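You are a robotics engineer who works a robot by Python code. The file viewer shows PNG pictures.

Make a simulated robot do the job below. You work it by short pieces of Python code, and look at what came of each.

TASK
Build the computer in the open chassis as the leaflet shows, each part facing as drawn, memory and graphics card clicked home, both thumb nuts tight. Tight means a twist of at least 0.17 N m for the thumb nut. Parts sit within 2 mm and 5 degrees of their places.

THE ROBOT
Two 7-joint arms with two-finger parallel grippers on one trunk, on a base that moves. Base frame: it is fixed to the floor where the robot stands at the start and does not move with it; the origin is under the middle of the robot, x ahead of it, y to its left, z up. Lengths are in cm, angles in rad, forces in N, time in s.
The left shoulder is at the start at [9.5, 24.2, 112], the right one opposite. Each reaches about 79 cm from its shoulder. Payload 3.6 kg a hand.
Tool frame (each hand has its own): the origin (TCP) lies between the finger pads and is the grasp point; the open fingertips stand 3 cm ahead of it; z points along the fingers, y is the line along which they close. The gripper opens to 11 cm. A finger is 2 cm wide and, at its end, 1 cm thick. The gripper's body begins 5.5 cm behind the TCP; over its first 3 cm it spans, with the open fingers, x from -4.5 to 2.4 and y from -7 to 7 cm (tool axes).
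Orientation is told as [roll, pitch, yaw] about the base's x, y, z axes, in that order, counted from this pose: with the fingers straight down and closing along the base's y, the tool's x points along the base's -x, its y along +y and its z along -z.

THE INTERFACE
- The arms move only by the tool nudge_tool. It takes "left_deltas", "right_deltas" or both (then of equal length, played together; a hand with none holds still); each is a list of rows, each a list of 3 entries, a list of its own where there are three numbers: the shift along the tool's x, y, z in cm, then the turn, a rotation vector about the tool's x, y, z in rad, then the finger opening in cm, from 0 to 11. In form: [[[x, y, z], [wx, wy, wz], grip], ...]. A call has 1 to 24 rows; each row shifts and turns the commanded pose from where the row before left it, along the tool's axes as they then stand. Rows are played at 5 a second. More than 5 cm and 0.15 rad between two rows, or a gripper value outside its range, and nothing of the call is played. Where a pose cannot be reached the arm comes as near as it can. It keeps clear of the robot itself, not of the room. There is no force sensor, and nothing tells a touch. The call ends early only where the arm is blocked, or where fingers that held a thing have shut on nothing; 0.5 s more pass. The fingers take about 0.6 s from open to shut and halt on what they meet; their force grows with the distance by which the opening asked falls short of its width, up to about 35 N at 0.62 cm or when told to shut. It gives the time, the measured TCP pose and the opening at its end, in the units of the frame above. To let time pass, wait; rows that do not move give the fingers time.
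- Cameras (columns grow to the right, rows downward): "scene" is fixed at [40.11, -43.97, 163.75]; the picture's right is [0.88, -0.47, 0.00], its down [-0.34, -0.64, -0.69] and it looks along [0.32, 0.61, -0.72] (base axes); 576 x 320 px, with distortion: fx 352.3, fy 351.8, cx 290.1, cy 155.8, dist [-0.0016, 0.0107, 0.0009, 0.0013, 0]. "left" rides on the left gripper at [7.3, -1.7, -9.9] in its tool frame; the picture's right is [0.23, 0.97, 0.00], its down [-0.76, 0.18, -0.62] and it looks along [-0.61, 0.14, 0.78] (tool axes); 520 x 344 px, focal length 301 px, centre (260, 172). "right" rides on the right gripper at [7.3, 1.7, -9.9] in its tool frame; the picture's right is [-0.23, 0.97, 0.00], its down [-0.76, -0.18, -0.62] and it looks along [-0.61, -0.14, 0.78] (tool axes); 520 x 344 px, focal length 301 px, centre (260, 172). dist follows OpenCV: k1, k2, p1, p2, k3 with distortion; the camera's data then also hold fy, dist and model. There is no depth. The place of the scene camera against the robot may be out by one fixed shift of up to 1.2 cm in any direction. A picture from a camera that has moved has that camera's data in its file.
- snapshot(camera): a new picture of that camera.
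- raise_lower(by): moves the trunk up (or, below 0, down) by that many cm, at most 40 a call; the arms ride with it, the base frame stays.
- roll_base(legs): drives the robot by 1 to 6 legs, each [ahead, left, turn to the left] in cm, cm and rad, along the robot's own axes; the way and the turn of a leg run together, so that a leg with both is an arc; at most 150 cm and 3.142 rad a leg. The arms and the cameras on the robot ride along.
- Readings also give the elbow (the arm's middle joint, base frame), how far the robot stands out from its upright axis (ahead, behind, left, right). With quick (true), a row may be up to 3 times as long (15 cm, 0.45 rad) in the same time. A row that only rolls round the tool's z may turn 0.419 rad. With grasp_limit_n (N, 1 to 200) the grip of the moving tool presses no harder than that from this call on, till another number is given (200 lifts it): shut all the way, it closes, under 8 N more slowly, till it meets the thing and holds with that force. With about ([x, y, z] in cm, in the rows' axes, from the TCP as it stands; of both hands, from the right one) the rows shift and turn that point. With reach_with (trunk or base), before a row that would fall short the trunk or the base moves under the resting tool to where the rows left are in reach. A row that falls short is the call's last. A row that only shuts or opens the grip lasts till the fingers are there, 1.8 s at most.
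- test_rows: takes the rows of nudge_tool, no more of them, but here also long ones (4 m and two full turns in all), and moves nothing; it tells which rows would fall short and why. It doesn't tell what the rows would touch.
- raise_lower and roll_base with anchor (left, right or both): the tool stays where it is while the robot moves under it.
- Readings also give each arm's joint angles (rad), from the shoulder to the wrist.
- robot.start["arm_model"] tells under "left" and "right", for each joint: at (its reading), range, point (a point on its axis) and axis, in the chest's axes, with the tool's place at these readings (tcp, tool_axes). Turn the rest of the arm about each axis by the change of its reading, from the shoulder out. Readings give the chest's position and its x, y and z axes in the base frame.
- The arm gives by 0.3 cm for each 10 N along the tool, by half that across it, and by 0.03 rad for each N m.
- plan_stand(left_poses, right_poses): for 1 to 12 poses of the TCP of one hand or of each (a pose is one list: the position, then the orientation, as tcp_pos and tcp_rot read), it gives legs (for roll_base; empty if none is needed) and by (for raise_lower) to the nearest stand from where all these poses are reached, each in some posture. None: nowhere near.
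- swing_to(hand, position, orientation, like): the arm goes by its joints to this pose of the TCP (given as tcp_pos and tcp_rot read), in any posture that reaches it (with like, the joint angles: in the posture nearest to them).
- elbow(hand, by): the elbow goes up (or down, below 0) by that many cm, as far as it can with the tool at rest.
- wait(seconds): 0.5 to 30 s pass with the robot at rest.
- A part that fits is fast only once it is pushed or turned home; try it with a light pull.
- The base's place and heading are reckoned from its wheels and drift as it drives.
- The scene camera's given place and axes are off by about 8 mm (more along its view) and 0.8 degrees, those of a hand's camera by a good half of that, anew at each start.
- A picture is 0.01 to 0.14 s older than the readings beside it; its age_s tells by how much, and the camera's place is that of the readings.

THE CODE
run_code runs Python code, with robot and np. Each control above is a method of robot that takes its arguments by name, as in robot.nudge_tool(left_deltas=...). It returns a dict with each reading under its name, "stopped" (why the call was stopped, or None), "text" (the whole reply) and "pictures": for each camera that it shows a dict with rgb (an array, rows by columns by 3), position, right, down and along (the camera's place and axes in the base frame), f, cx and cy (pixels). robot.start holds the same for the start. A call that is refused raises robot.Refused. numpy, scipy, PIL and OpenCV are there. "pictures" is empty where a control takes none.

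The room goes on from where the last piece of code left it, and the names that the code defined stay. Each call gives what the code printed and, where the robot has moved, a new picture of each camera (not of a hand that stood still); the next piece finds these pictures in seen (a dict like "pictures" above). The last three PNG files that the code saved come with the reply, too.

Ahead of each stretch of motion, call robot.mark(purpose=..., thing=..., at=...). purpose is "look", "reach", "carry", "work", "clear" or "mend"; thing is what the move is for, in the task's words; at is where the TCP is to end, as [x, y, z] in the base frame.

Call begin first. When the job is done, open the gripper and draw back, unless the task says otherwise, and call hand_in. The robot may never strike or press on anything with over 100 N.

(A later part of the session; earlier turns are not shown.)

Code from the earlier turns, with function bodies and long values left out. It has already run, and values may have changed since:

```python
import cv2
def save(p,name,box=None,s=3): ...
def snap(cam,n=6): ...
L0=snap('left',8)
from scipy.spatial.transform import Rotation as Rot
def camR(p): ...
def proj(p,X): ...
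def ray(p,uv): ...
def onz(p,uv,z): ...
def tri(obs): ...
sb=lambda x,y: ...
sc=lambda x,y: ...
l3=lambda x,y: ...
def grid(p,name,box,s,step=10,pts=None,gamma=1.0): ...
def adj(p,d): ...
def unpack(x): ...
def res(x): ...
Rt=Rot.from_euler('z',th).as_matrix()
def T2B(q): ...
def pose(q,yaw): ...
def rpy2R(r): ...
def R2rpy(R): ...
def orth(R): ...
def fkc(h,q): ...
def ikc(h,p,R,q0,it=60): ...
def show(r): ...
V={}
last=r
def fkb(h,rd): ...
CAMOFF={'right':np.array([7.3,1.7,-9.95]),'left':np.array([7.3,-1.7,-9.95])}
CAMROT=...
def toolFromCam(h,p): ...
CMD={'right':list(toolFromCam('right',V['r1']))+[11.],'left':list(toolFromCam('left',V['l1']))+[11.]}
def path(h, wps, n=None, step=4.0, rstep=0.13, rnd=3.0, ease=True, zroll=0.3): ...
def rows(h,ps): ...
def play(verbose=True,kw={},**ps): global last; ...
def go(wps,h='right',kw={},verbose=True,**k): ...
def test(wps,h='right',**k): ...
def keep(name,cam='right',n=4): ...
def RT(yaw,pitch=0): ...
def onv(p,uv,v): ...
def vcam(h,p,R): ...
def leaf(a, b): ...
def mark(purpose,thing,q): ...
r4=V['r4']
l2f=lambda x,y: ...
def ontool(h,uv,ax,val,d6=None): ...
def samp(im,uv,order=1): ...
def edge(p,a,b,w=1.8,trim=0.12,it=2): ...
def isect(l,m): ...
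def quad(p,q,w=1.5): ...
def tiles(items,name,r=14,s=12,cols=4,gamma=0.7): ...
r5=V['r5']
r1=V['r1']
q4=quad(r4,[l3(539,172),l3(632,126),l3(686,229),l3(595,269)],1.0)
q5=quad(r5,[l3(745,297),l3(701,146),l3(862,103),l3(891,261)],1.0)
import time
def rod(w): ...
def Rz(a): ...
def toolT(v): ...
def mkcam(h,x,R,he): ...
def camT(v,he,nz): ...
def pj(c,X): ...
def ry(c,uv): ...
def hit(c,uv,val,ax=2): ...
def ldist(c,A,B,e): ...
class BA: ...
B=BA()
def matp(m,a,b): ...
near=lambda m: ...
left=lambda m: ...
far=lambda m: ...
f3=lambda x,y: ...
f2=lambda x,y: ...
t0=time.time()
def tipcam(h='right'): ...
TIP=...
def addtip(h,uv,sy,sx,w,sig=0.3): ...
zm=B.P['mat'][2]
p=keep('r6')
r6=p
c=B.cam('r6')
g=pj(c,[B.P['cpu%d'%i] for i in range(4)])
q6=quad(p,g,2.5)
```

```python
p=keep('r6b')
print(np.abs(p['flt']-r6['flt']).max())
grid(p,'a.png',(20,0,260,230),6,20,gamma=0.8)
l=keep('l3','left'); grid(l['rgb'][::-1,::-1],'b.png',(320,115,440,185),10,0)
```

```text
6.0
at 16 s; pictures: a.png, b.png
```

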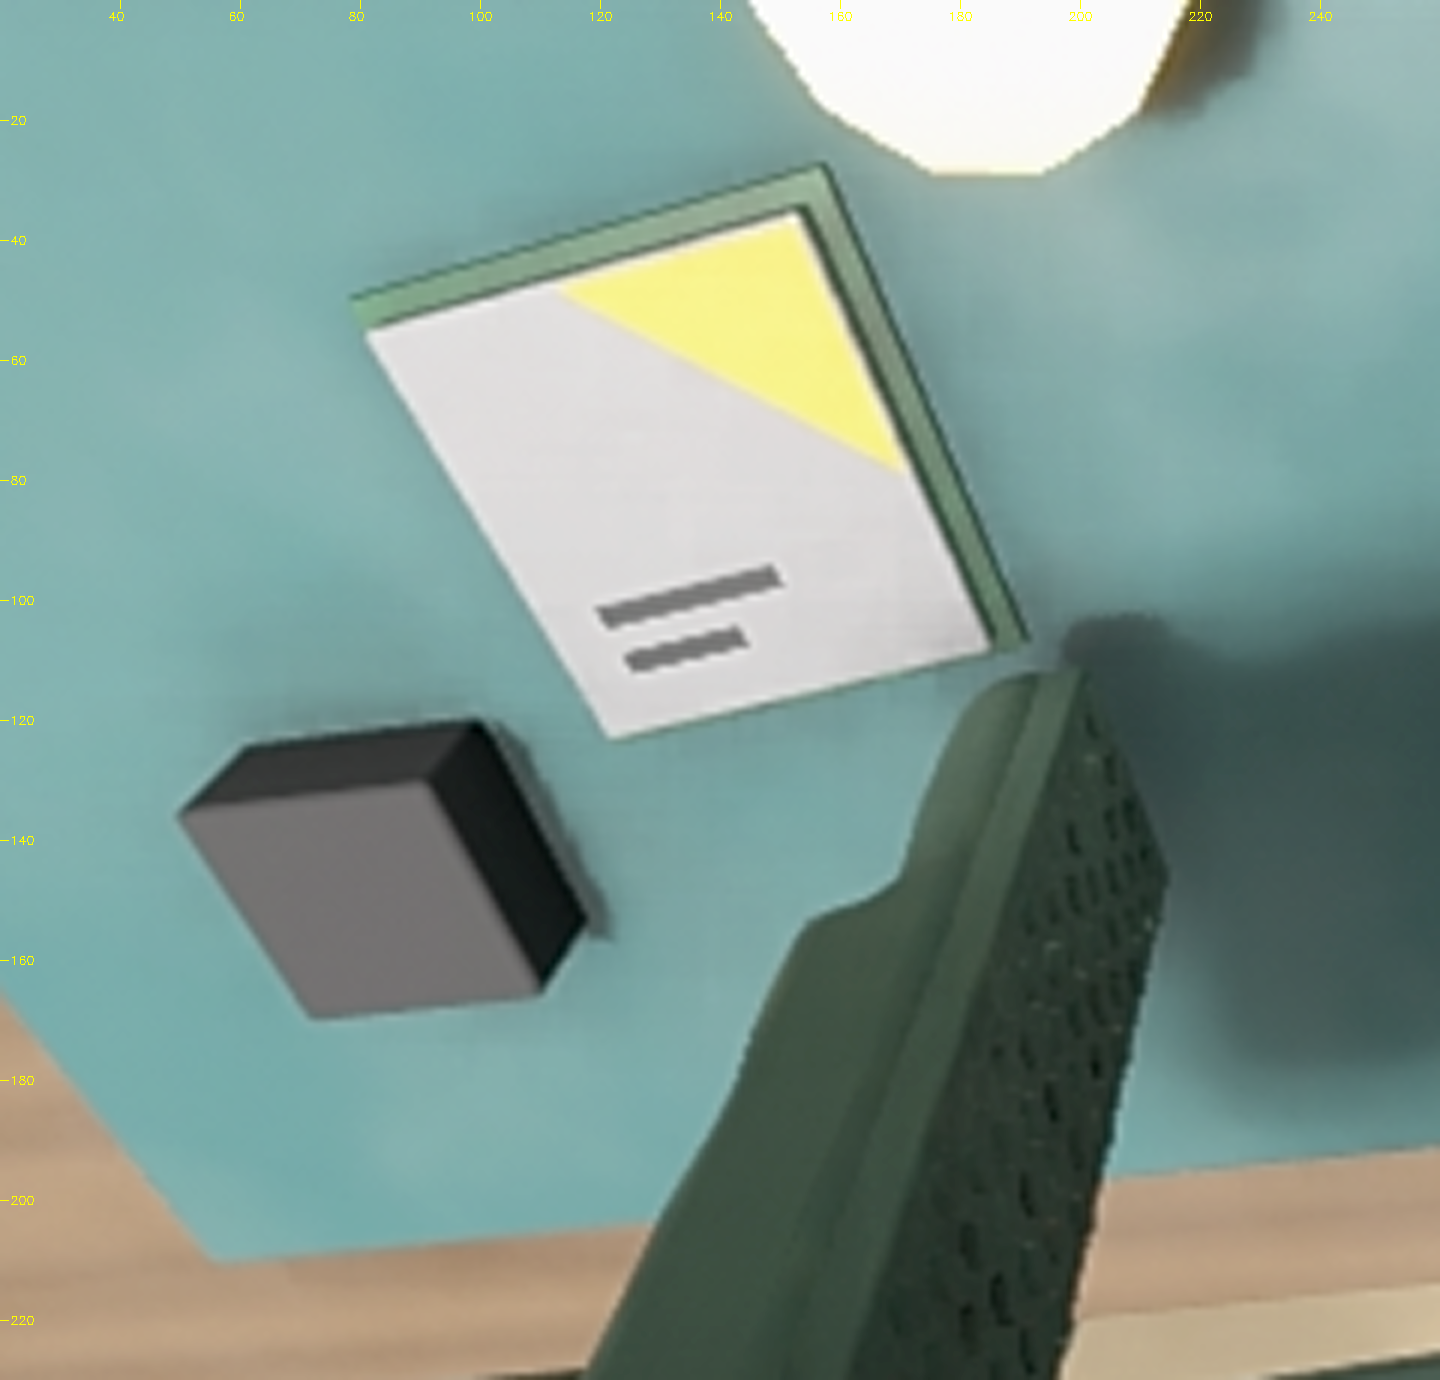

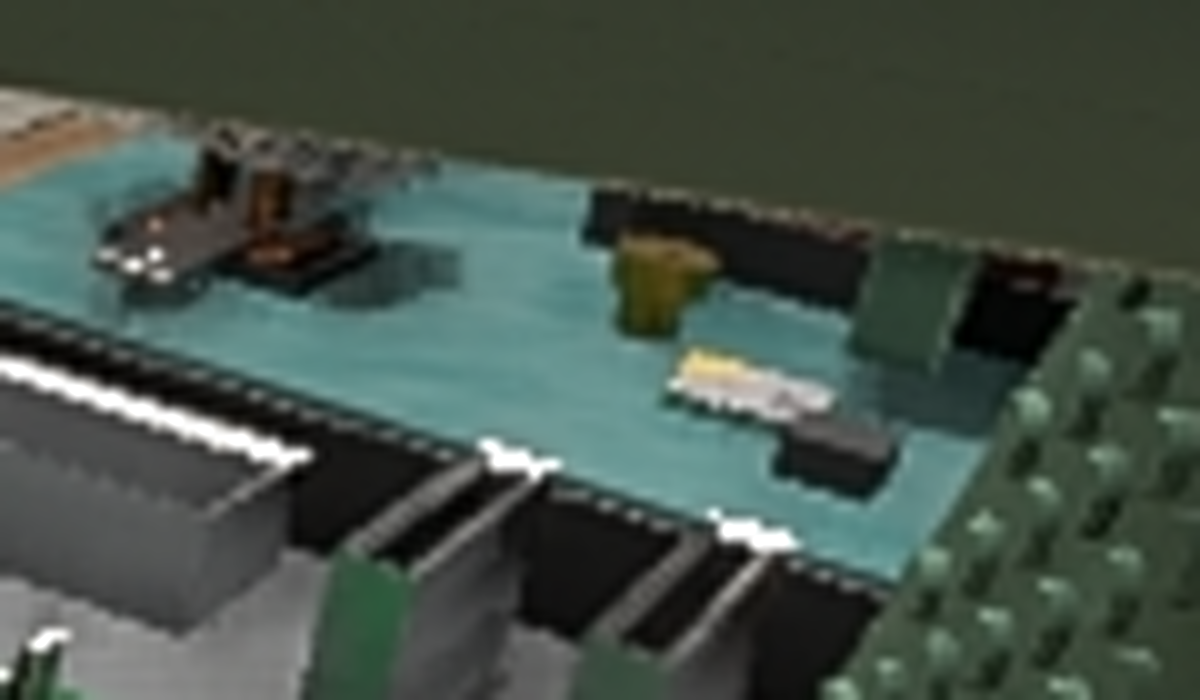

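```python
a6=lambda x,y:(20+x/6,y/6)
q6=quad(r6,[a6(611,741),a6(366,332),a6(797,209),a6(992,648)],1.0)
b6=quad(r6,[a6(314,1021),a6(178,817),a6(426,777),a6(541,995)],1.2)
b5=quad(r5,[l3(361,356),l3(321,266),l3(415,254),l3(451,344)],1.2)
B.par('blk',[64,-1.4,83.6,0,2.2,2.2])
def sq(b,i,dz=0): return b[:3]+Rz(b[3])@np.array([(-1,1,1,-1)[i]*b[4]/2,(1,1,-1,-1)[i]*b[5]/2,dz])
for i in range(4):
    B.fpt('blk%d'%i,'r6',['blk'],lambda b,i=i:sq(b,i),b6[i]);B.fpt('blk%d'%i,'r5',['blk'],lambda b,i=i:sq(b,i),b5[i])
for i,uv in [(1,a6(246,745)),(2,a6(482,719)),(3,a6(590,920))]:
    B.fpt('blkf%d'%i,'r6',['blk','mat'],lambda b,m,i=i:sq(b,i,m[2]-b[2]),uv,.4)
B.ln('matN','r6',['mat'],near,edge(r6,a6(220,1264),a6(645,1223)));B.ln('matN2','r6',['mat'],near,edge(r6,(205,196.4),(340,183.6)))
B.ln('matL','r6',['mat'],lambda m:(matp(m,0,0),matp(m,.3,0)),edge(r6,a6(216,1262),a6(0,990)))
B.par('cpuB',[66.5,-5,83.1,0.1,3.4,3.4])
for i in range(4): B.fpt('cpuB%d'%i,'r6',['cpuB'],lambda b,i=i:sq(b,i),q6[i])
B.con('cpusame',['cpuB','cpu0','cpu1','cpu2','cpu3'],lambda b,a0,a1,a2,a3:np.array([b[2]-a0[2],b[4]-(np.linalg.norm(a1-a0)+np.linalg.norm(a3-a2))/2,b[5]-(np.linalg.norm(a2-a1)+np.linalg.norm(a3-a0))/2])/0.015)
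B.solve();B.pr('heright','mat','blk','cpuB','nr5','nr6'); print(B.tool('r6')[0])
c=B.cam('r6')
for z in (.2,.3,.4,.5):
    print(z,[Rz(-B.P['cpuB'][3])@(hit(c,uv,B.P['cpuB'][2]-z)-B.P['cpuB'][:3]) for uv in (a6(349,298),a6(826,162),a6(1030,641))])
print(hit(B.cam('r4'),l3(761,90),85.2))
```

```text
it 6 n 124 m 254 chi2 53.2 [('prior nr6', 2.0), ('blkf2@r6', 1.8), ('prior nr5', 1.4), ('tipright-1-1_5.09', 1.4), ('prior heright', 1.3), ('lf0@r2', 1.3)]
heright [-0.7954 -0.2946  0.6128 -0.0001 -0.0008 -0.0017 -0.0004] +- [0.038 0.027 0.062 0.002 0.002 0.001 0.002]
mat [59.129  3.806 82.617 -0.004 28.008 44.041] +- [   0.06     0.065    0.101    0.002    0.113 1000.   ]
blk [64.029 -1.098 83.734 -0.003  2.202  2.191] +- [0.044 0.048 0.098 0.004 0.016 0.016]
cpuB [66.914 -5.005 83.189  0.111  3.389  3.387] +- [0.054 0.061 0.142 0.003 0.031 0.03 ]
nr5 [-0.0723 -0.0269  0.0067  0.      0.0007  0.0008] +- [0.034 0.036 0.038 0.001 0.001 0.001]
nr6 [ 0.1022  0.0227 -0.0074  0.0003 -0.0003 -0.0011] +- [0.035 0.038 0.041 0.001 0.001 0.001]
[ 64.916 -10.552  87.063]
0.2 [array([ 1.903,  1.771, -0.2  ]), array([ 1.911, -1.947, -0.2  ]), array([-1.784, -1.947, -0.2  ])]
0.3 [array([ 1.887,  1.835, -0.3  ]), array([ 1.896, -1.911, -0.3  ]), array([-1.826, -1.911, -0.3  ])]
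0.4 [array([ 1.872,  1.899, -0.4  ]), array([ 1.881, -1.875, -0.4  ]), array([-1.869, -1.874, -0.4  ])]
0.5 [array([ 1.857,  1.963, -0.5  ]), array([ 1.866, -1.839, -0.5  ]), array([-1.912, -1.838, -0.5  ])]
[70.449 -8.369 85.2  ]
at 16 s; pictures: none, as the robot has not moved
```

```python
for i,uv in [(1,a6(349,298)),(2,a6(826,162)),(3,a6(1030,641))]:
    B.fpt('cpuBf%d'%i,'r6',['cpuB','mat'],lambda b,m,i=i:sq(np.r_[b[:4],3.75,3.75],i,m[2]-b[2]),uv,.4)
l1=V['l1'];l2=V['l2']
tiles([(l1,(141.8,81.3)),(l1,(142.8,118.8)),(l1,(375.5,132.3)),(l1,(360,163.5)),(L0,(141.8,81.3)),(L0,(142.8,118.8)),(L0,(375.5,132.3)),(l2,(360,163.5))],'a.png')
grid(l1,'b.png',(50,0,200,95),10,10)
grid(l2,'c.png',(235,110,335,185),14,10)
```

```text
at 16 s; pictures: a.png, b.png, c.png
```

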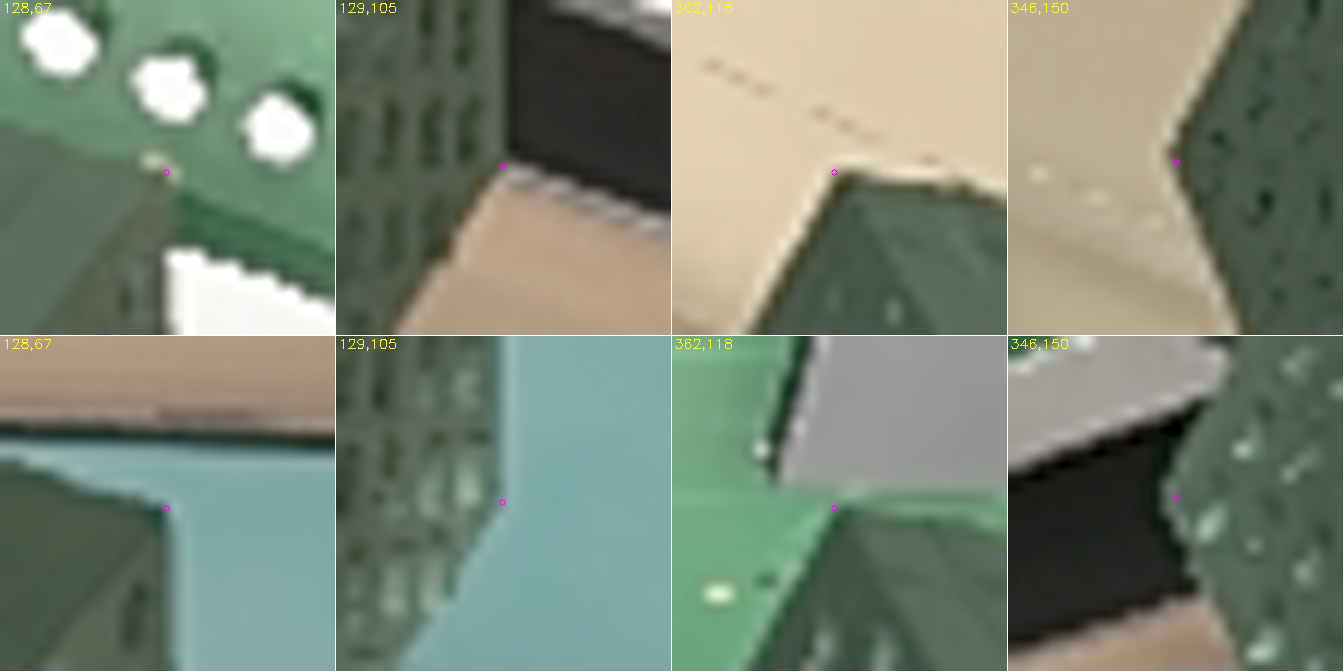

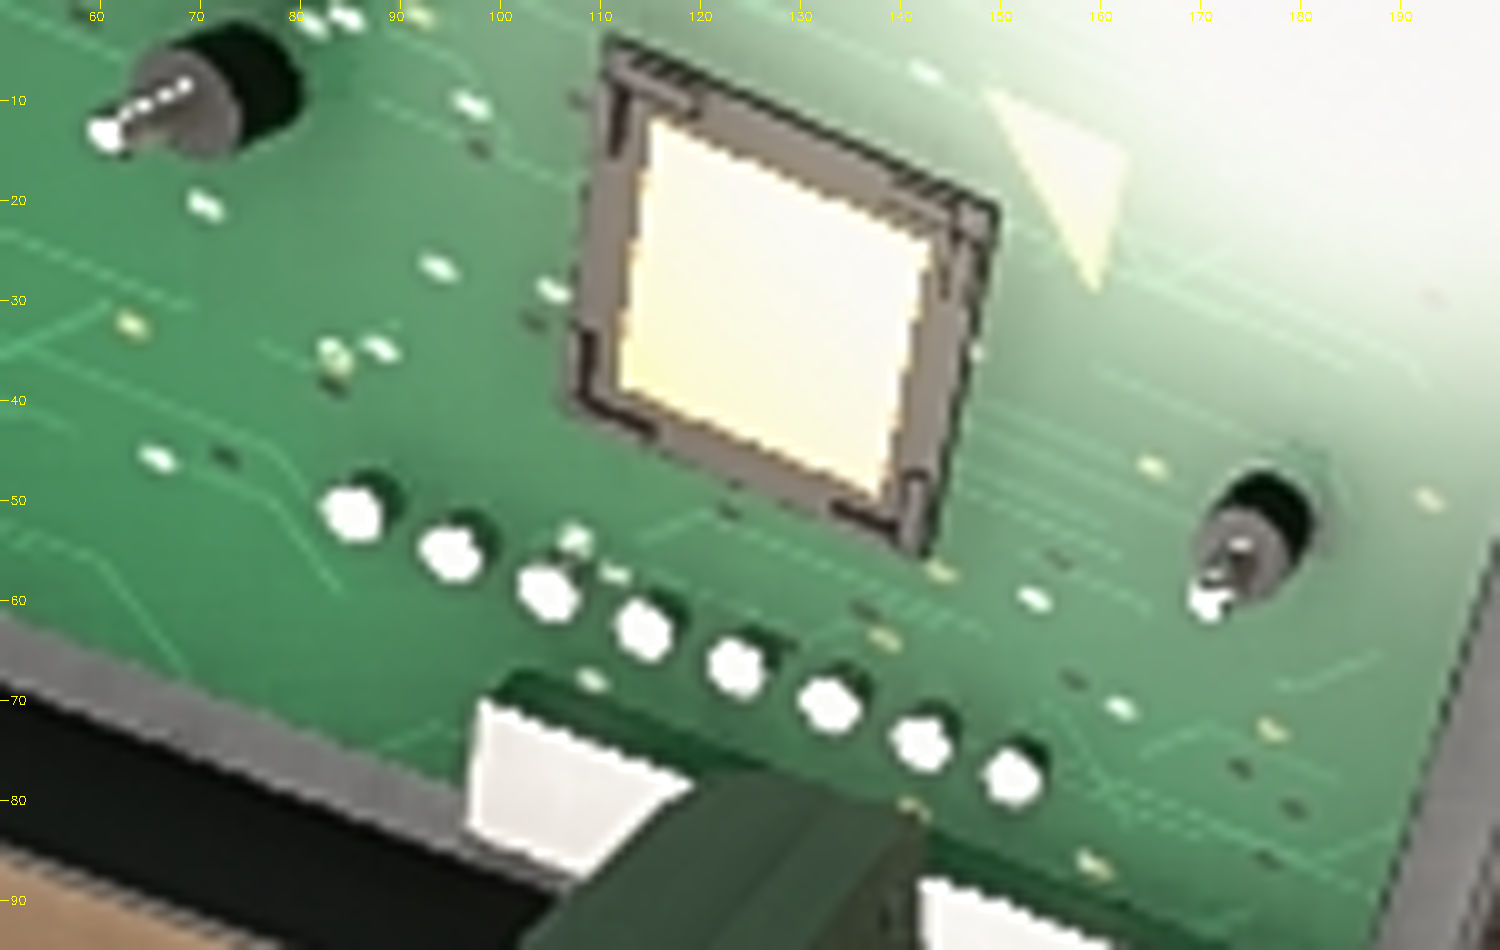

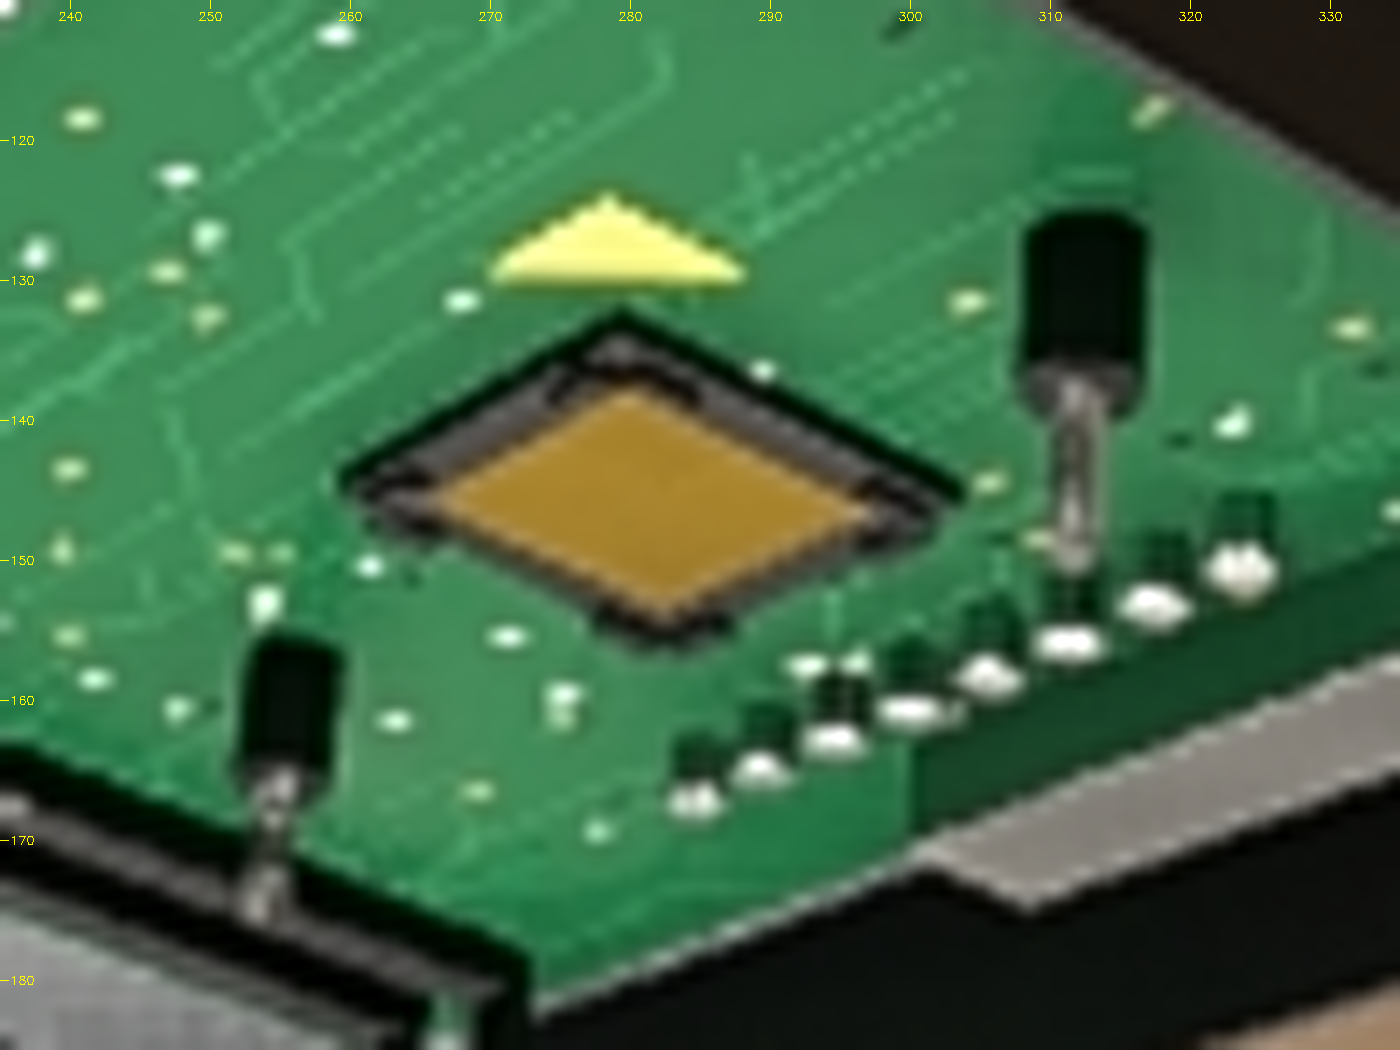

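```python
from scipy import ndimage as ndi
# better nominal offsets + fused pose prior
for h in('right','left'):
    vs=[p for p in V.values() if p['cam']==h]
    o=np.array([rpy2R(p['rd'][h+'_tcp_rot']).T@(p['position']-p['rd'][h+'_tcp_pos']) for p in vs]); rr=Rot.from_matrix([rpy2R(p['rd'][h+'_tcp_rot']).T@orth(camR(p)) for p in vs])
    print(h,o.mean(0),o.std(0),rr.mean().as_rotvec(),rr.as_rotvec().std(0))
def toolT(v):
    p=V[v];h=p['cam']
    if 'tT' not in p:
        x,R=toolFromCam(h,p); x2=np.array(p['rd'][h+'_tcp_pos']); R2=rpy2R(p['rd'][h+'_tcp_rot'])
        p['tT']=(Rt.T@(x+x2)/2,Rt.T@orth(R+R2))
    return p['tT']
def blobs(p,thr=16):
    if 'blobs' in p: return p['blobs']
    g=p['flt'][...,0]*0.7+p['flt'][...,1]*0.3; bg=ndi.median_filter(g,15); d=ndi.gaussian_filter(g-bg,0.5)
    bgc=np.stack([cv2.medianBlur(p['rgb'][...,c].copy(),15) for c in range(3)],-1).astype(float)
    lab,n=ndi.label(d>thr); out=[]
    for i,sl in enumerate(ndi.find_objects(lab)):
        m=lab[sl]==i+1
        if not 3<=m.sum()<=90 or max(m.shape)>13 or sl[0].start<1 or sl[1].start<1 or sl[1].stop>519: continue
        w=np.clip(d[sl]-max(thr,0.35*d[sl][m].max()),0,None)*m
        if d[sl][m].max()<thr*1.8: continue
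        y,x=ndi.center_of_mass(w); y+=sl[0].start;x+=sl[1].start; b=bgc[int(y),int(x)]
        if b[1]>1.2*b[0] and b[1]>1.12*b[2] and b[1]>55: out.append((x+.5,y+.5,m.sum()))
    p['blobs']=np.array(out); return p['blobs']
B.par('zb',[83.5]); DOTS=[]
def adddot(k,v,uv,sig=0.25):
    n='d%d'%k
    if n not in B.P: B.par(n,hit(B.cam(v),uv,B.P['zb'][0])[:2]); DOTS.append(k)
    B.fpt(n,v,[n,'zb'],lambda d,z:np.r_[d,z],uv,sig)
def nearblob(v,uv,r=1.5):
    b=blobs(V[v]); d=np.linalg.norm(b[:,:2]-uv,axis=1); return b[d.argmin(),:2] if d.min()<r else None
B.view('l1');B.par('heleft',np.zeros(7),[.6]*3+[.008]*3+[.002])
for a in [((142.2,81.6),-1,1,11.),((143.1,119.2),-1,-1,11.),((375.9,132.3),1,1,11.),((359.1,163),1,-1,11.)]: addtip('left',*a)
seed=[{'l1':(70.5,20.6),'l2':(263.2,161.4),'r1':(466.4,65)},{'l1':(63.2,32.5),'l2':(269.1,166.5),'r1':(453.3,81.5)},{'l1':(93.7,26.7),'l2':(271.2,155.5),'r1':(482.7,72)},{'l1':(97.1,10.5),'l2':(261.4,150.4),'r1':(506.7,56.9)},{'l1':(165.2,46.6),'l2':(304.2,131.5)},{'l1':(177,73),'l2':(331.5,133.3)},{'l1':(142.5,7.2),'l2':(268,131.5)}]
for k,s in enumerate(seed):
    for v,uv in s.items():
        b=nearblob(v,uv); adddot(k,v,uv if b is None else b)
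B.par('sock',[78,42,83.8,0,3.4,3.4])
g1=quad(l1,[(143,24),(137.8,50),(111.8,38.3),(115.3,11.3)],1.0); g2=quad(l2,[(279.7,137.3),(298,146.6),(282.2,154.5),(264.7,145.6)],1.0)
for i in range(4): B.fpt('sock%d'%i,'l1',['sock'],lambda b,i=i:sq(b,i),g1[i],.4);B.fpt('sock%d'%i,'l2',['sock'],lambda b,i=i:sq(b,i),g2[i],.4)
for i,(a,b) in enumerate([((85.3,51.5),(284.6,167.2)),((114.5,63),(300,160.6)),((151.3,77.7),(323.6,150.6))]): B.pt('cap%d'%i,'l1',a,.4);B.pt('cap%d'%i,'l2',b,.4)
B.pt('cap0','r1',(480.6,90.9),.4)
B.pt('studR','l1',(60.6,13.3),.4,86);B.pt('studR','l2',(253.7,174.5),.6);B.pt('studR','r1',(495.6,58.3),.4)
B.pt('studL','l1',(170.8,60.3),.4,86);B.pt('studL','l2',(311.6,149.4),.6)
B.pt('nut1','l2',l2f(1231,102),.5);B.pt('holeL','l2',l2f(966,104),.8)
B.solve();B.pr('heright','heleft','zb','mat','cpuB','sock','cap0','cap1','cap2','studR','studL','nut1','nr5','nr6','nl1','nl2','nr1')
```

```text
right [ 7.325  1.706 -9.974] [0.104 0.072 0.077] [-0.479 -0.601  1.724] [0.001 0.002 0.001]
left [  7.231  -1.789 -10.025] [0.085 0.079 0.098] [-0.565 -0.45   1.288] [0.002 0.001 0.001]
it 7 n 179 m 382 chi2 5657.7 [('d3@r1', 62.6), ('d2@r1', 29.3), ('d2@l1', 17.5), ('d2@l2', 6.5), ('d0@r1', 1.9), ('blkf2@r6', 1.8)]
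heright [-0.8307 -0.2815  0.6222  0.0016 -0.002  -0.003  -0.0016] +- [0.036 0.026 0.061 0.002 0.002 0.001 0.002]
heleft [-0.0911  0.0973  0.0959 -0.0011 -0.0067 -0.005  -0.0001] +- [0.04  0.036 0.062 0.002 0.002 0.001 0.002]
zb [83.542] +- [0.086]
mat [59.237  3.695 82.808 -0.001 27.725 44.029] +- [   0.048    0.049    0.083    0.001    0.084 1000.   ]
cpuB [66.897 -4.956 83.209  0.112  3.388  3.391] +- [0.034 0.034 0.082 0.003 0.015 0.015]
sock [77.193 40.567 83.975  0.01   3.274  3.275] +- [0.06  0.063 0.097 0.009 0.043 0.041]
cap0 [81.709 36.211 84.276] +- [0.067 0.069 0.099]
cap1 [81.69  39.813 84.296] +- [0.097 0.088 0.134]
cap2 [81.607 44.616 84.337] +- [0.097 0.081 0.124]
studR [77.212 34.335 86.769] +- [0.057 0.065 0.09 ]
studL [77.177 46.74  86.782] +- [0.086 0.071 0.131]
nut1 [70.4392 -8.4313 84.9808] +- [0.041 0.062 0.211]
nr5 [-0.0323  0.0199  0.0234  0.001   0.0003  0.0011] +- [0.034 0.035 0.038 0.001 0.001 0.001]
nr6 [ 0.053  -0.0081 -0.0243 -0.0002  0.0004 -0.0008] +- [0.034 0.035 0.041 0.001 0.001 0.001]
nl1 [-0.0045 -0.0055 -0.0145  0.0003  0.0001 -0.0011] +- [0.046 0.045 0.048 0.001 0.001 0.001]
nl2 [ 0.0129  0.0099  0.0076  0.0002 -0.0003  0.0001] +- [0.046 0.047 0.047 0.001 0.001 0.001]
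nr1 [ 0.018  -0.0281 -0.0022 -0.0009 -0.      0.0013] +- [0.04  0.047 0.046 0.001 0.001 0.001]
at 16 s; pictures: none, as the robot has not moved
```

```python
for k in('d3@r1','d2@r1'): B.B.pop(k)
def onboard(X): return 60.5<X[0]<86 and 27<X[1]<50.5
def hidden3d(c,uv):
    # near raised things whose glints look like dots
    P3=[np.array([81.68,36.21+1.2*i,84.3]) for i in range(8)]+[np.r_[B.P[s][:2],z] for s in('studL','studR') for z in(85,85.5,86,86.4,86.8)]
    return np.linalg.norm(pj(c,P3)-uv,axis=1).min()<3.5
def matchdots(v,tol=2.0,new=False,shift=6):
    c=B.cam(v); b=blobs(V[v]); zb=B.P['zb'][0]
    if len(b)==0: return
    b=np.array([q for q in b if onboard(hit(c,q[:2],zb)) and not hidden3d(c,q[:2])])
    if len(b)==0: return
    pr=pj(c,[np.r_[B.P['d%d'%k],zb] for k in DOTS]); D=b[:,None,:2]-pr[None]; cand=D[np.linalg.norm(D,axis=2)<shift]; s=np.zeros(2)
    if len(cand):
        M=np.linalg.norm(cand[:,None]-cand[None],axis=2)<tol*.7; s=cand[M[M.sum(1).argmax()]].mean(0)
    d=np.linalg.norm(D-s,axis=2); n=0
    for i in range(len(b)):
        j=d[i].argmin()
        if d[i,j]<tol and d[:,j].argmin()==i: adddot(DOTS[j],v,b[i,:2]); n+=1
        elif new and d[i,j]>3: adddot(max(DOTS)+1,v,b[i,:2])
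    print(v,'blobs',len(b),'matched',n,'shift',s)
def prune(th=4):
    bad=[k for k,r in B.rs.items() if k[0]=='d' and k[1].isdigit() and np.abs(r).max()>th and k in B.B]
    for k in bad: B.B.pop(k)
    return bad
B.solve(it=12); matchdots('l2',new=True); matchdots('l1',new=True); matchdots('r1',new=True); B.solve(); print(prune()); B.solve()
B.pr('heright','heleft','zb','mat','cpuB','sock','cap0','cap1','cap2','studR','studL','nut1','nr5','nr6','nl1','nl2','nr1'); print(B.tool('r6')[0])
```

```text
it 5 n 179 m 378 chi2 68.0 [('blkf2@r6', 1.8), ('studR@l2', 1.6), ('prior heright', 1.4), ('lf4@r2', 1.4), ('blkf3@r6', 1.4), ('cpuBf1@r6', 1.3)]
l2 blobs 60 matched 7 shift [-0.005  0.014]
l1 blobs 18 matched 12 shift [ 0.08  -0.014]
r1 blobs 18 matched 13 shift [-0.257  0.178]
it 7 n 305 m 538 chi2 95.6 [('d55@l2', 3.5), ('blkf2@r6', 1.8), ('d50@l2', 1.8), ('studR@l2', 1.6), ('matFL@r1', 1.4), ('cpuBf1@r6', 1.4)]
[]
it 2 n 305 m 538 chi2 95.6 [('d55@l2', 3.5), ('blkf2@r6', 1.8), ('d50@l2', 1.8), ('studR@l2', 1.6), ('matFL@r1', 1.4), ('cpuBf1@r6', 1.4)]
heright [-0.8233 -0.2776  0.615   0.0012 -0.0023 -0.0025 -0.0014] +- [0.036 0.025 0.061 0.002 0.002 0.001 0.002]
heleft [-0.1046  0.0863  0.0804 -0.     -0.0058 -0.0054  0.    ] +- [0.038 0.034 0.061 0.002 0.002 0.001 0.002]
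zb [83.517] +- [0.081]
mat [59.246  3.703 82.808 -0.002 27.737 43.965] +- [   0.047    0.049    0.083    0.001    0.083 1000.   ]
cpuB [66.902 -4.956 83.21   0.112  3.389  3.392] +- [0.034 0.034 0.081 0.003 0.015 0.015]
sock [77.184 40.574 83.937  0.011  3.274  3.277] +- [0.059 0.058 0.092 0.009 0.042 0.041]
cap0 [81.74  36.224 84.251] +- [0.063 0.061 0.094]
cap1 [81.683 39.826 84.253] +- [0.096 0.083 0.13 ]
cap2 [81.591 44.633 84.3  ] +- [0.095 0.077 0.121]
studR [77.245 34.344 86.768] +- [0.054 0.058 0.087]
studL [77.161 46.753 86.753] +- [0.085 0.068 0.13 ]
nut1 [70.4375 -8.4462 84.9243] +- [0.04  0.059 0.19 ]
nr5 [-0.0295  0.0213  0.0234  0.0009  0.0003  0.001 ] +- [0.034 0.035 0.038 0.001 0.001 0.001]
nr6 [ 0.0541 -0.0074 -0.0269 -0.0003  0.0004 -0.0009] +- [0.034 0.035 0.041 0.001 0.001 0.001]
nl1 [-0.008  -0.0013 -0.0135  0.0003  0.0003 -0.0006] +- [0.045 0.045 0.047 0.001 0.001 0.001]
nl2 [ 0.0027  0.0028  0.002  -0.0002  0.0002  0.0001] +- [0.045 0.047 0.046 0.001 0.001 0.001]
nr1 [ 0.0351 -0.0279  0.0091 -0.0006 -0.0002  0.0006] +- [0.038 0.046 0.045 0.001 0.001 0.001]
[ 64.907 -10.517  87.089]
at 16 s; pictures: none, as the robot has not moved
```

```python
mark('mend','processor (CPU), which shifted on the mat',(66.9,-4.96,85.8))
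w=[(T2B((65.0,-10.0,90)),RT(-168),5.2),(T2B((66.7,-5.3,90.3)),RT(-90),4.9),(T2B((66.88,-4.92,87.0)),RT(-83.6),4.8)]
test(w,step=2)
r=go(w,step=2,rnd=1.5); p=keep('r7'); r7=p
c=B.cam('r7'); g=pj(c,[sq(B.P['cpuB'],i) for i in range(4)])
q7=quad(p,g,2.5);print(g,np.array(q7))
grid(p,'a.png',(0,0,520,260),3,20,gamma=0.8,pts=q7)
```

```text
15 rows every row is in reach
right t 19.0 cmdT [66.88 -4.92 87.  ] e [ 0.061 -0.062  0.02 ] [ 0.002  0.002 -0.003] ecam [0. 0. 0.] [0. 0. 0.] w 4.79 q [1.707, 1.609, -1.717, 2.358, -2.241, 1.693, -1.23] elb [ 48.342 -26.719 110.97 ] chz 112.02
[[217.782  85.033]
 [291.706  68.014]
 [302.901 133.344]
 [238.267 146.057]] [[221.979  87.368]
 [291.854  68.882]
 [302.427 130.576]
 [239.592 143.981]]
at 19 s; pictures: scene, right, a.png
```

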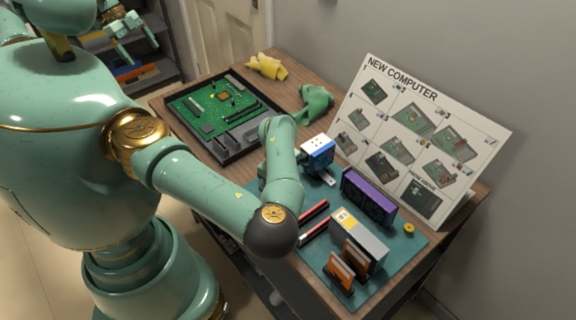

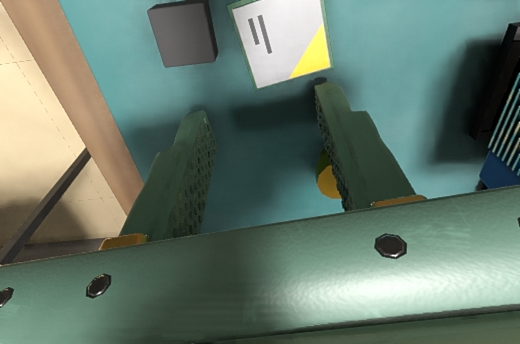

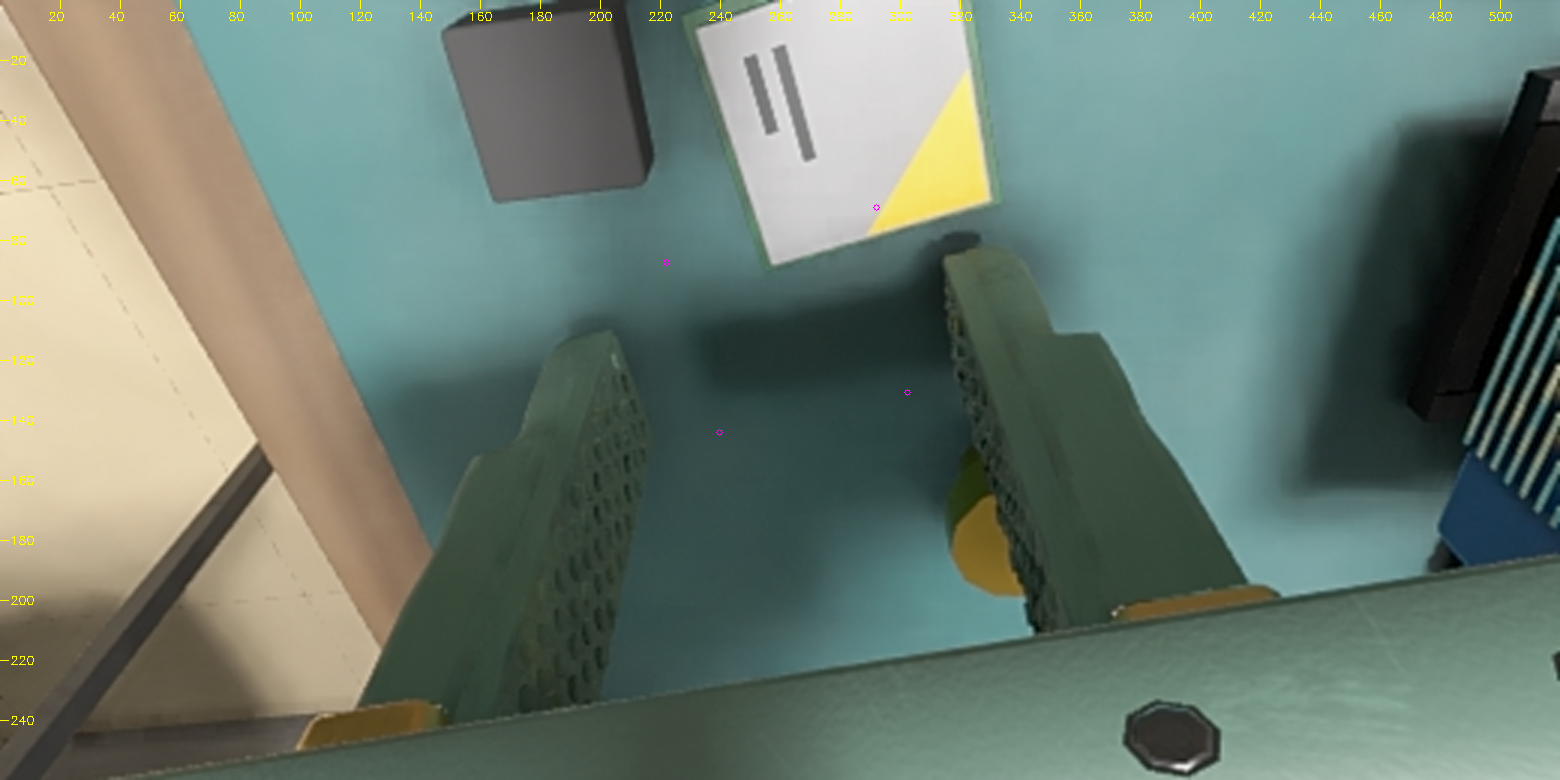

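```python
r=robot.wait(seconds=1.0); print(r['right_tcp_pos'],last['right_tcp_pos'],r['right_tcp_rot'],last['right_tcp_rot']); last=r
p=keep('r7b'); print(np.abs(p['flt']-r7['flt']).max(),p['position'],r7['position'])
b7=[l3(442,32),None,l3(644,184),l3(494,203)]
E=[edge(p,l3(442,32),l3(570,5),1.0),edge(p,l3(621,10),l3(644,184),1.0),edge(p,l3(644,184),l3(494,203),1.2),edge(p,l3(494,203),l3(442,32),1.2)]
for i in (0,2,3): B.fpt('blk%d'%i,'r7',['blk'],lambda b,i=i:sq(b,i),isect(E[i-1],E[i]),.4)
B.fpt('blkf2','r7',['blk','mat'],lambda b,m:sq(b,2,m[2]-b[2]),l3(656,158),.5)
B.ln('matN','r7',['mat'],lambda m:(matp(m,0,.05),matp(m,0,.3)),edge(p,l3(177,0),l3(432,545)))
E=[edge(p,l3(696,29),l3(775,0),1.0),edge(p,l3(963,0),l3(992,201),1.0),edge(p,l3(992,201),l3(771,266),1.0),edge(p,l3(771,266),l3(696,29),1.0)]
B.par('cpuC',[67.8,-1.3,83.2,0.12,3.4,3.4])
q7=[isect(E[i-1],E[i]) for i in range(4)]
for i in (0,2,3): B.fpt('cpuC%d'%i,'r7',['cpuC'],lambda b,i=i:sq(b,i),q7[i])
B.con('cpusame2',['cpuB','cpuC'],lambda a,b:(a-b)[[2,4,5]]/0.01)
B.solve();B.pr('heright','mat','blk','cpuC','nr7'); print(B.tool('r7')[0])
grid(p,'a.png',(130,0,360,130),6,20,gamma=0.8,pts=q7)
```

```text
[66.6, 8.47, 87.04] [66.59, 8.47, 87.02] [-0.002, 0.002, -1.261] [-0.002, 0.002, -1.261]
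133.5 [65.97 16.02 96.94] [65.96 16.03 96.92]
it 5 n 317 m 563 chi2 105.3 [('d55@l2', 3.5), ('blkf2@r6', 2.0), ('d50@l2', 1.8), ('studR@l2', 1.6), ('cpuBf1@r6', 1.5), ('prior nr7', 1.4)]
heright [-0.8185 -0.2857  0.6119  0.0012 -0.0018 -0.0022 -0.0013] +- [0.034 0.023 0.06  0.002 0.002 0.001 0.002]
mat [59.25   3.716 82.755 -0.002 27.778 44.002] +- [   0.041    0.041    0.075    0.001    0.074 1000.   ]
blk [64.116 -1.161 83.869 -0.002  2.177  2.175] +- [0.031 0.031 0.074 0.004 0.012 0.012]
cpuC [68.091 -1.933 83.155  0.178  3.383  3.385] +- [0.03  0.034 0.075 0.004 0.016 0.015]
nr7 [-0.0471 -0.0118  0.0703 -0.      0.0001  0.0001] +- [0.029 0.035 0.036 0.001 0.001 0.001]
[66.875 -4.943 87.063]
at 20 s; pictures: scene, a.png
```

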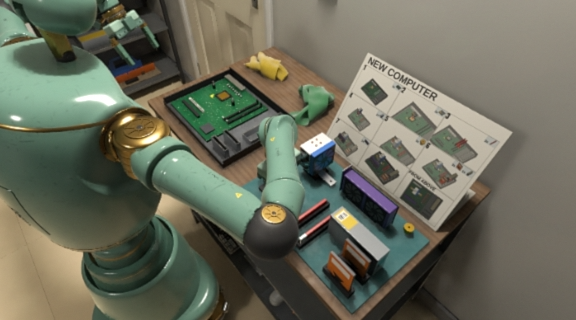

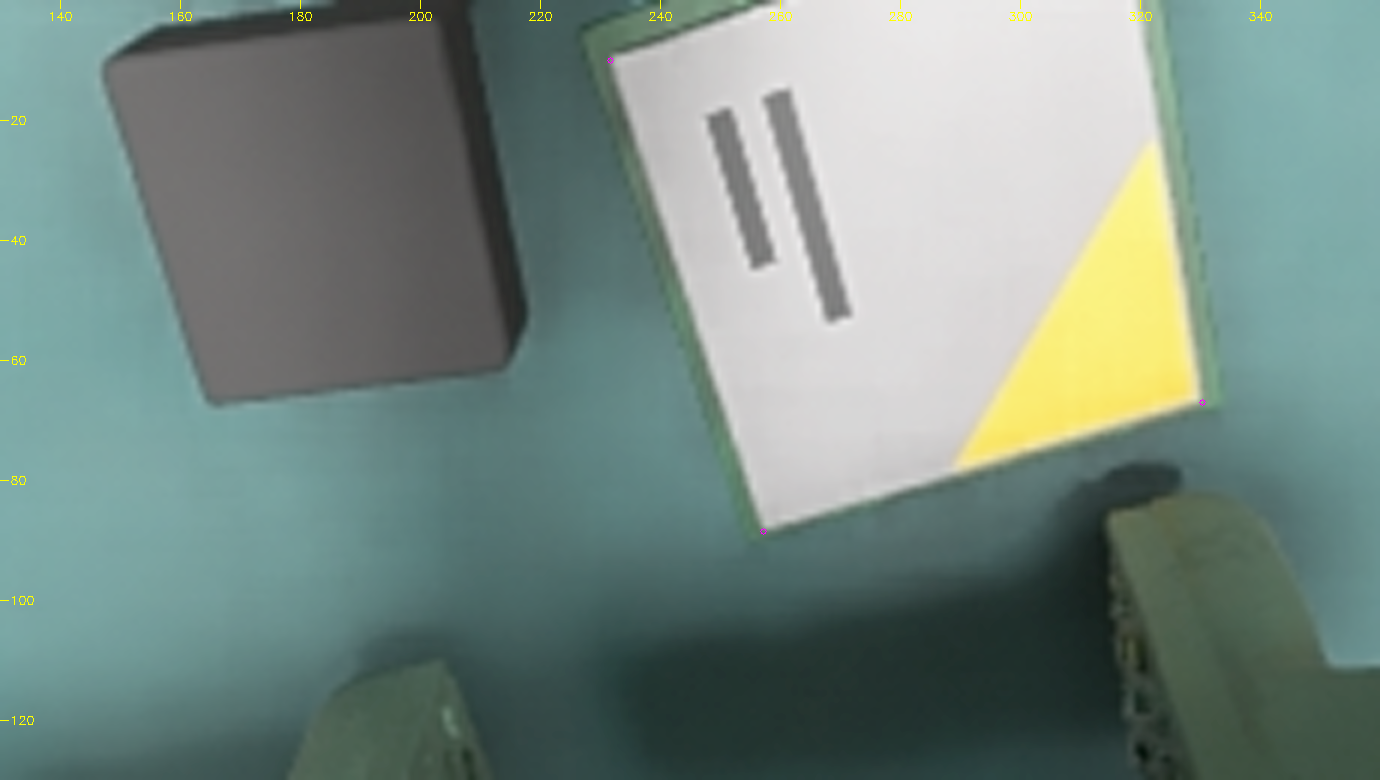

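```python
print(np.abs(p['flt']-r7['flt'])[:100,220:340].max())
mark('mend','processor (CPU), which shifted on the mat',(68.09,-1.93,85.8))
w=[(T2B((67.4,-3.6,88.3)),RT(-45),4.9),(T2B((68.09,-1.9,86.9)),RT(10.2),4.8)]
test(w,step=2)
r=go(w,step=2,rnd=1.5); p=keep('r8'); r8=p
c=B.cam('r8'); g=pj(c,[sq(B.P['cpuC'],i) for i in range(4)])
q8=quad(p,g,2.5);print(g,np.array(q8))
grid(p,'a.png',(0,0,520,260),3,20,gamma=0.8,pts=q8)
```

```text
42.0
14 rows every row is in reach
right t 23.2 cmdT [68.09 -1.9  86.9 ] e [0.009 0.05  0.06 ] [ 0.002  0.002 -0.002] ecam [0. 0. 0.] [0. 0. 0.] w 4.79 q [1.621, 1.489, -1.628, 2.34, -2.253, 1.707, -2.77] elb [ 52.099 -25.106 110.46 ] chz 112.02
[[289.191  68.193]
 [300.651 133.335]
 [236.129 146.218]
 [215.419  85.308]] [[290.815  67.759]
 [301.544 133.463]
 [236.369 146.551]
 [215.808  84.473]]
at 23 s; pictures: scene, right, a.png
```

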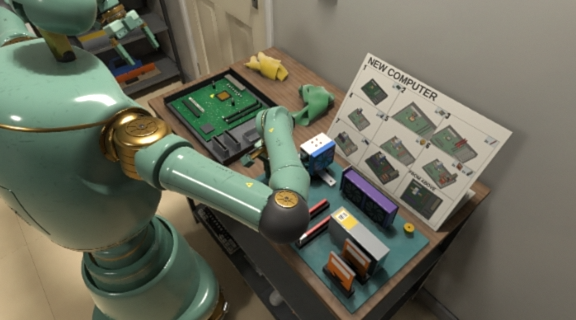

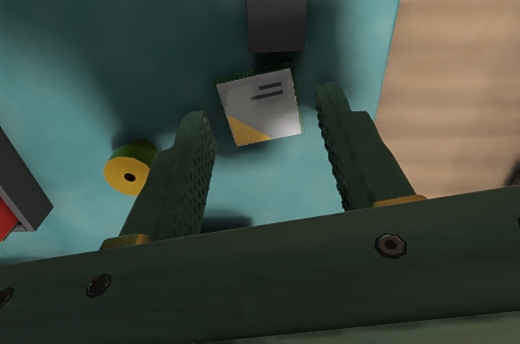

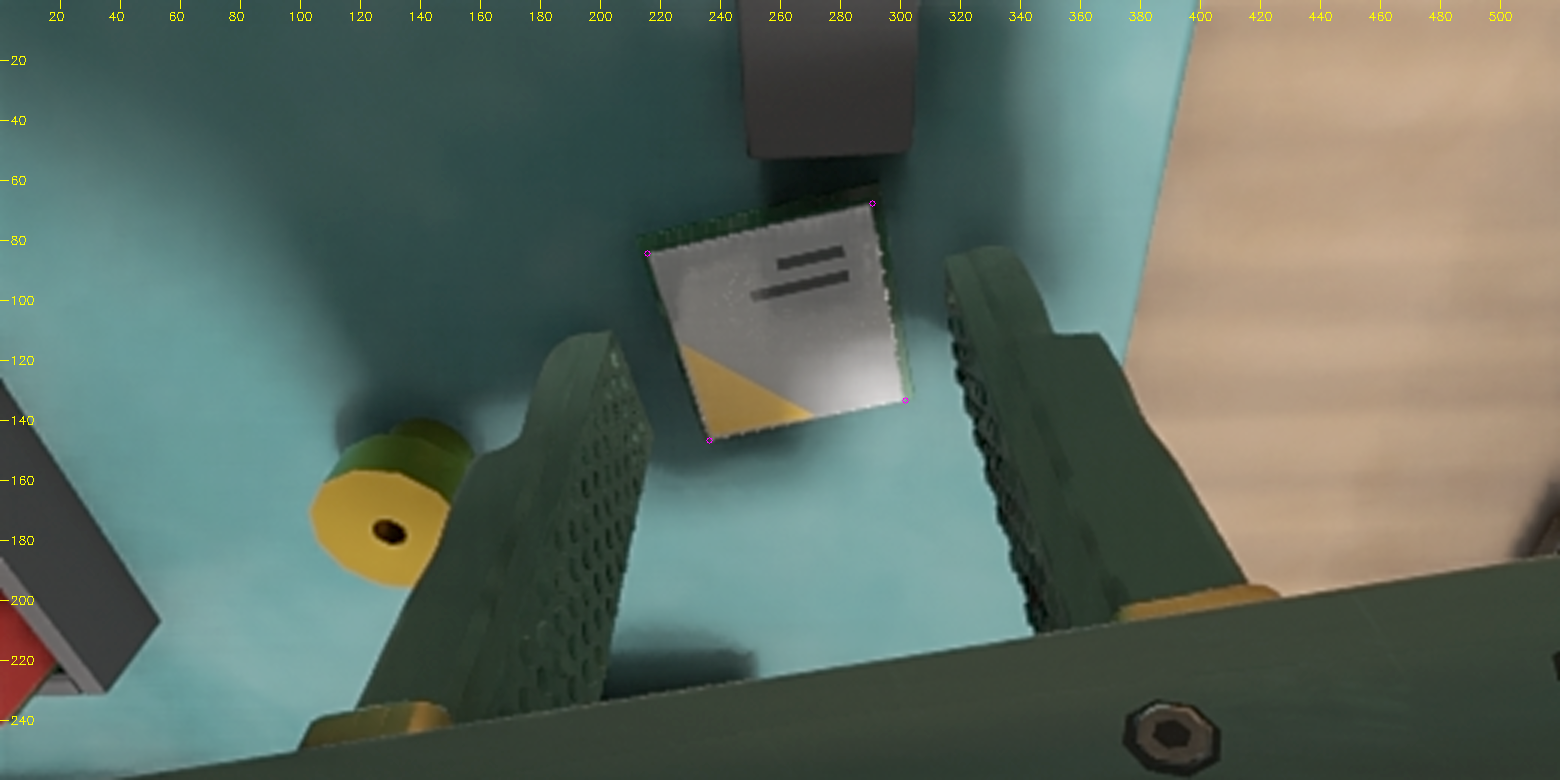

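```python
for i in range(4): B.fpt('cpuC%d'%i,'r8',['cpuC'],lambda b,i=i:sq(b,i),q8[i])
E=[edge(r8,l3(921,0),l3(910,152),1.2),edge(r8,l3(910,152),l3(750,159),1.2),edge(r8,l3(750,159),l3(739,0),1.2)]
B.fpt('blk1','r8',['blk'],lambda b:sq(b,1),isect(E[0],E[1]),.4);B.fpt('blk2','r8',['blk'],lambda b:sq(b,2),isect(E[1],E[2]),.4)
B.ln('matL','r8',['mat'],lambda m:(matp(m,0.1,0),matp(m,.4,0)),edge(r8,l3(1194,0),l3(1124,360)))
B.pt('nut1','r8',l3(389,532))
B.solve();B.pr('heright','mat','blk','cpuC','nut1','nr8','zb'); print(B.tool('r8')[0],Rt.T@CMD['right'][0])
def cmderr(v):
    x,R=B.tool(v); c=V[v]['cmd']; return x-Rt.T@c[0],Rot.from_matrix(R@(Rt.T@c[1]).T).as_rotvec()
for v in ('r1','r2','r3','r4','r5','r6','r7','r8'): print(v,*cmderr(v))
```

```text
it 6 n 323 m 585 chi2 117.6 [('d55@l2', 3.5), ('blkf2@r6', 2.2), ('d50@l2', 1.8), ('prior nr7', 1.7), ('studR@l2', 1.6), ('cpuBf1@r6', 1.5)]
heright [-0.8268 -0.281   0.6211  0.0012 -0.0022 -0.0025 -0.0016] +- [0.032 0.021 0.059 0.001 0.001 0.001 0.002]
mat [59.243  3.745 82.776 -0.002 27.762 43.979] +- [   0.035    0.036    0.068    0.001    0.064 1000.   ]
blk [64.114 -1.151 83.9   -0.003  2.178  2.17 ] +- [0.026 0.026 0.066 0.003 0.012 0.011]
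cpuC [68.081 -1.931 83.168  0.175  3.389  3.39 ] +- [0.026 0.026 0.068 0.003 0.014 0.013]
nut1 [70.4374 -8.4443 84.9061] +- [0.031 0.034 0.076]
nr8 [ 0.0342 -0.0371 -0.07   -0.0004 -0.0003  0.0014] +- [0.032 0.026 0.033 0.001 0.001 0.001]
zb [83.524] +- [0.071]
[68.109 -1.862 86.861] [68.09 -1.9  86.9 ]
r1 [ 0.061  0.019 -0.052] [-0.    -0.     0.001]
r2 [ 0.099 -0.089 -0.093] [ 0.003  0.003 -0.   ]
r3 [ 0.033 -0.012  0.003] [0.    0.    0.004]
r4 [-0.029  0.011  0.081] [-0.003 -0.    -0.001]
r5 [ 0.031  0.002 -0.009] [0.001 0.002 0.002]
r6 [ 0.046 -0.101  0.075] [-0.     0.006 -0.004]
r7 [-0.017 -0.014  0.079] [ 0.001  0.003 -0.003]
r8 [ 0.019  0.038 -0.039] [ 0.002  0.003 -0.001]
at 23 s; pictures: none, as the robot has not moved
```

```python
def grip(w,lim=None,h='right',verbose=True):
    return play(verbose=verbose,kw={} if lim is None else {'grasp_limit_n':lim},**{h:[(CMD[h][0],CMD[h][1],w)]})
mark('reach','processor (CPU)',(68.06,-1.96,85.75))
r=go([(T2B((68.06,-1.96,85.75)),RT(10.1),4.8)],n=2)
r=grip(0,15); p=keep('r9'); r9=p
c=B.cam('r9'); g=pj(c,[sq(B.P['cpuC'],i) for i in range(4)])
q9=quad(p,g,2.5);print(g,np.array(q9))
grid(p,'a.png',(160,50,360,200),7,20,gamma=0.7,pts=q9)
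```

```text
right t 23.9 cmdT [68.06 -1.96 85.75] e [ 0.054 -0.118  0.12 ] [ 0.     0.003 -0.001] ecam [0. 0. 0.] [0. 0. 0.] w 4.79 q [1.595, 1.485, -1.642, 2.332, -2.267, 1.67, -2.752] elb [ 51.672 -25.152 110.5  ] chz 112.02
right t 25.1 cmdT [68.06 -1.96 85.75] e [ 0.035 -0.063  0.13 ] [ 0.001  0.002 -0.003] ecam [0. 0. 0.] [0. 0. 0.] w 3.69 q [1.595, 1.484, -1.642, 2.334, -2.269, 1.672, -2.749] elb [ 51.918 -25.294 110.33 ] chz 112.02
[[295.577  78.022]
 [306.858 145.848]
 [238.24  159.002]
 [216.391  95.895]] [[293.648  77.827]
 [307.943 145.53 ]
 [237.107 159.021]
 [214.619  95.112]]
at 25 s; pictures: scene, right, a.png
```

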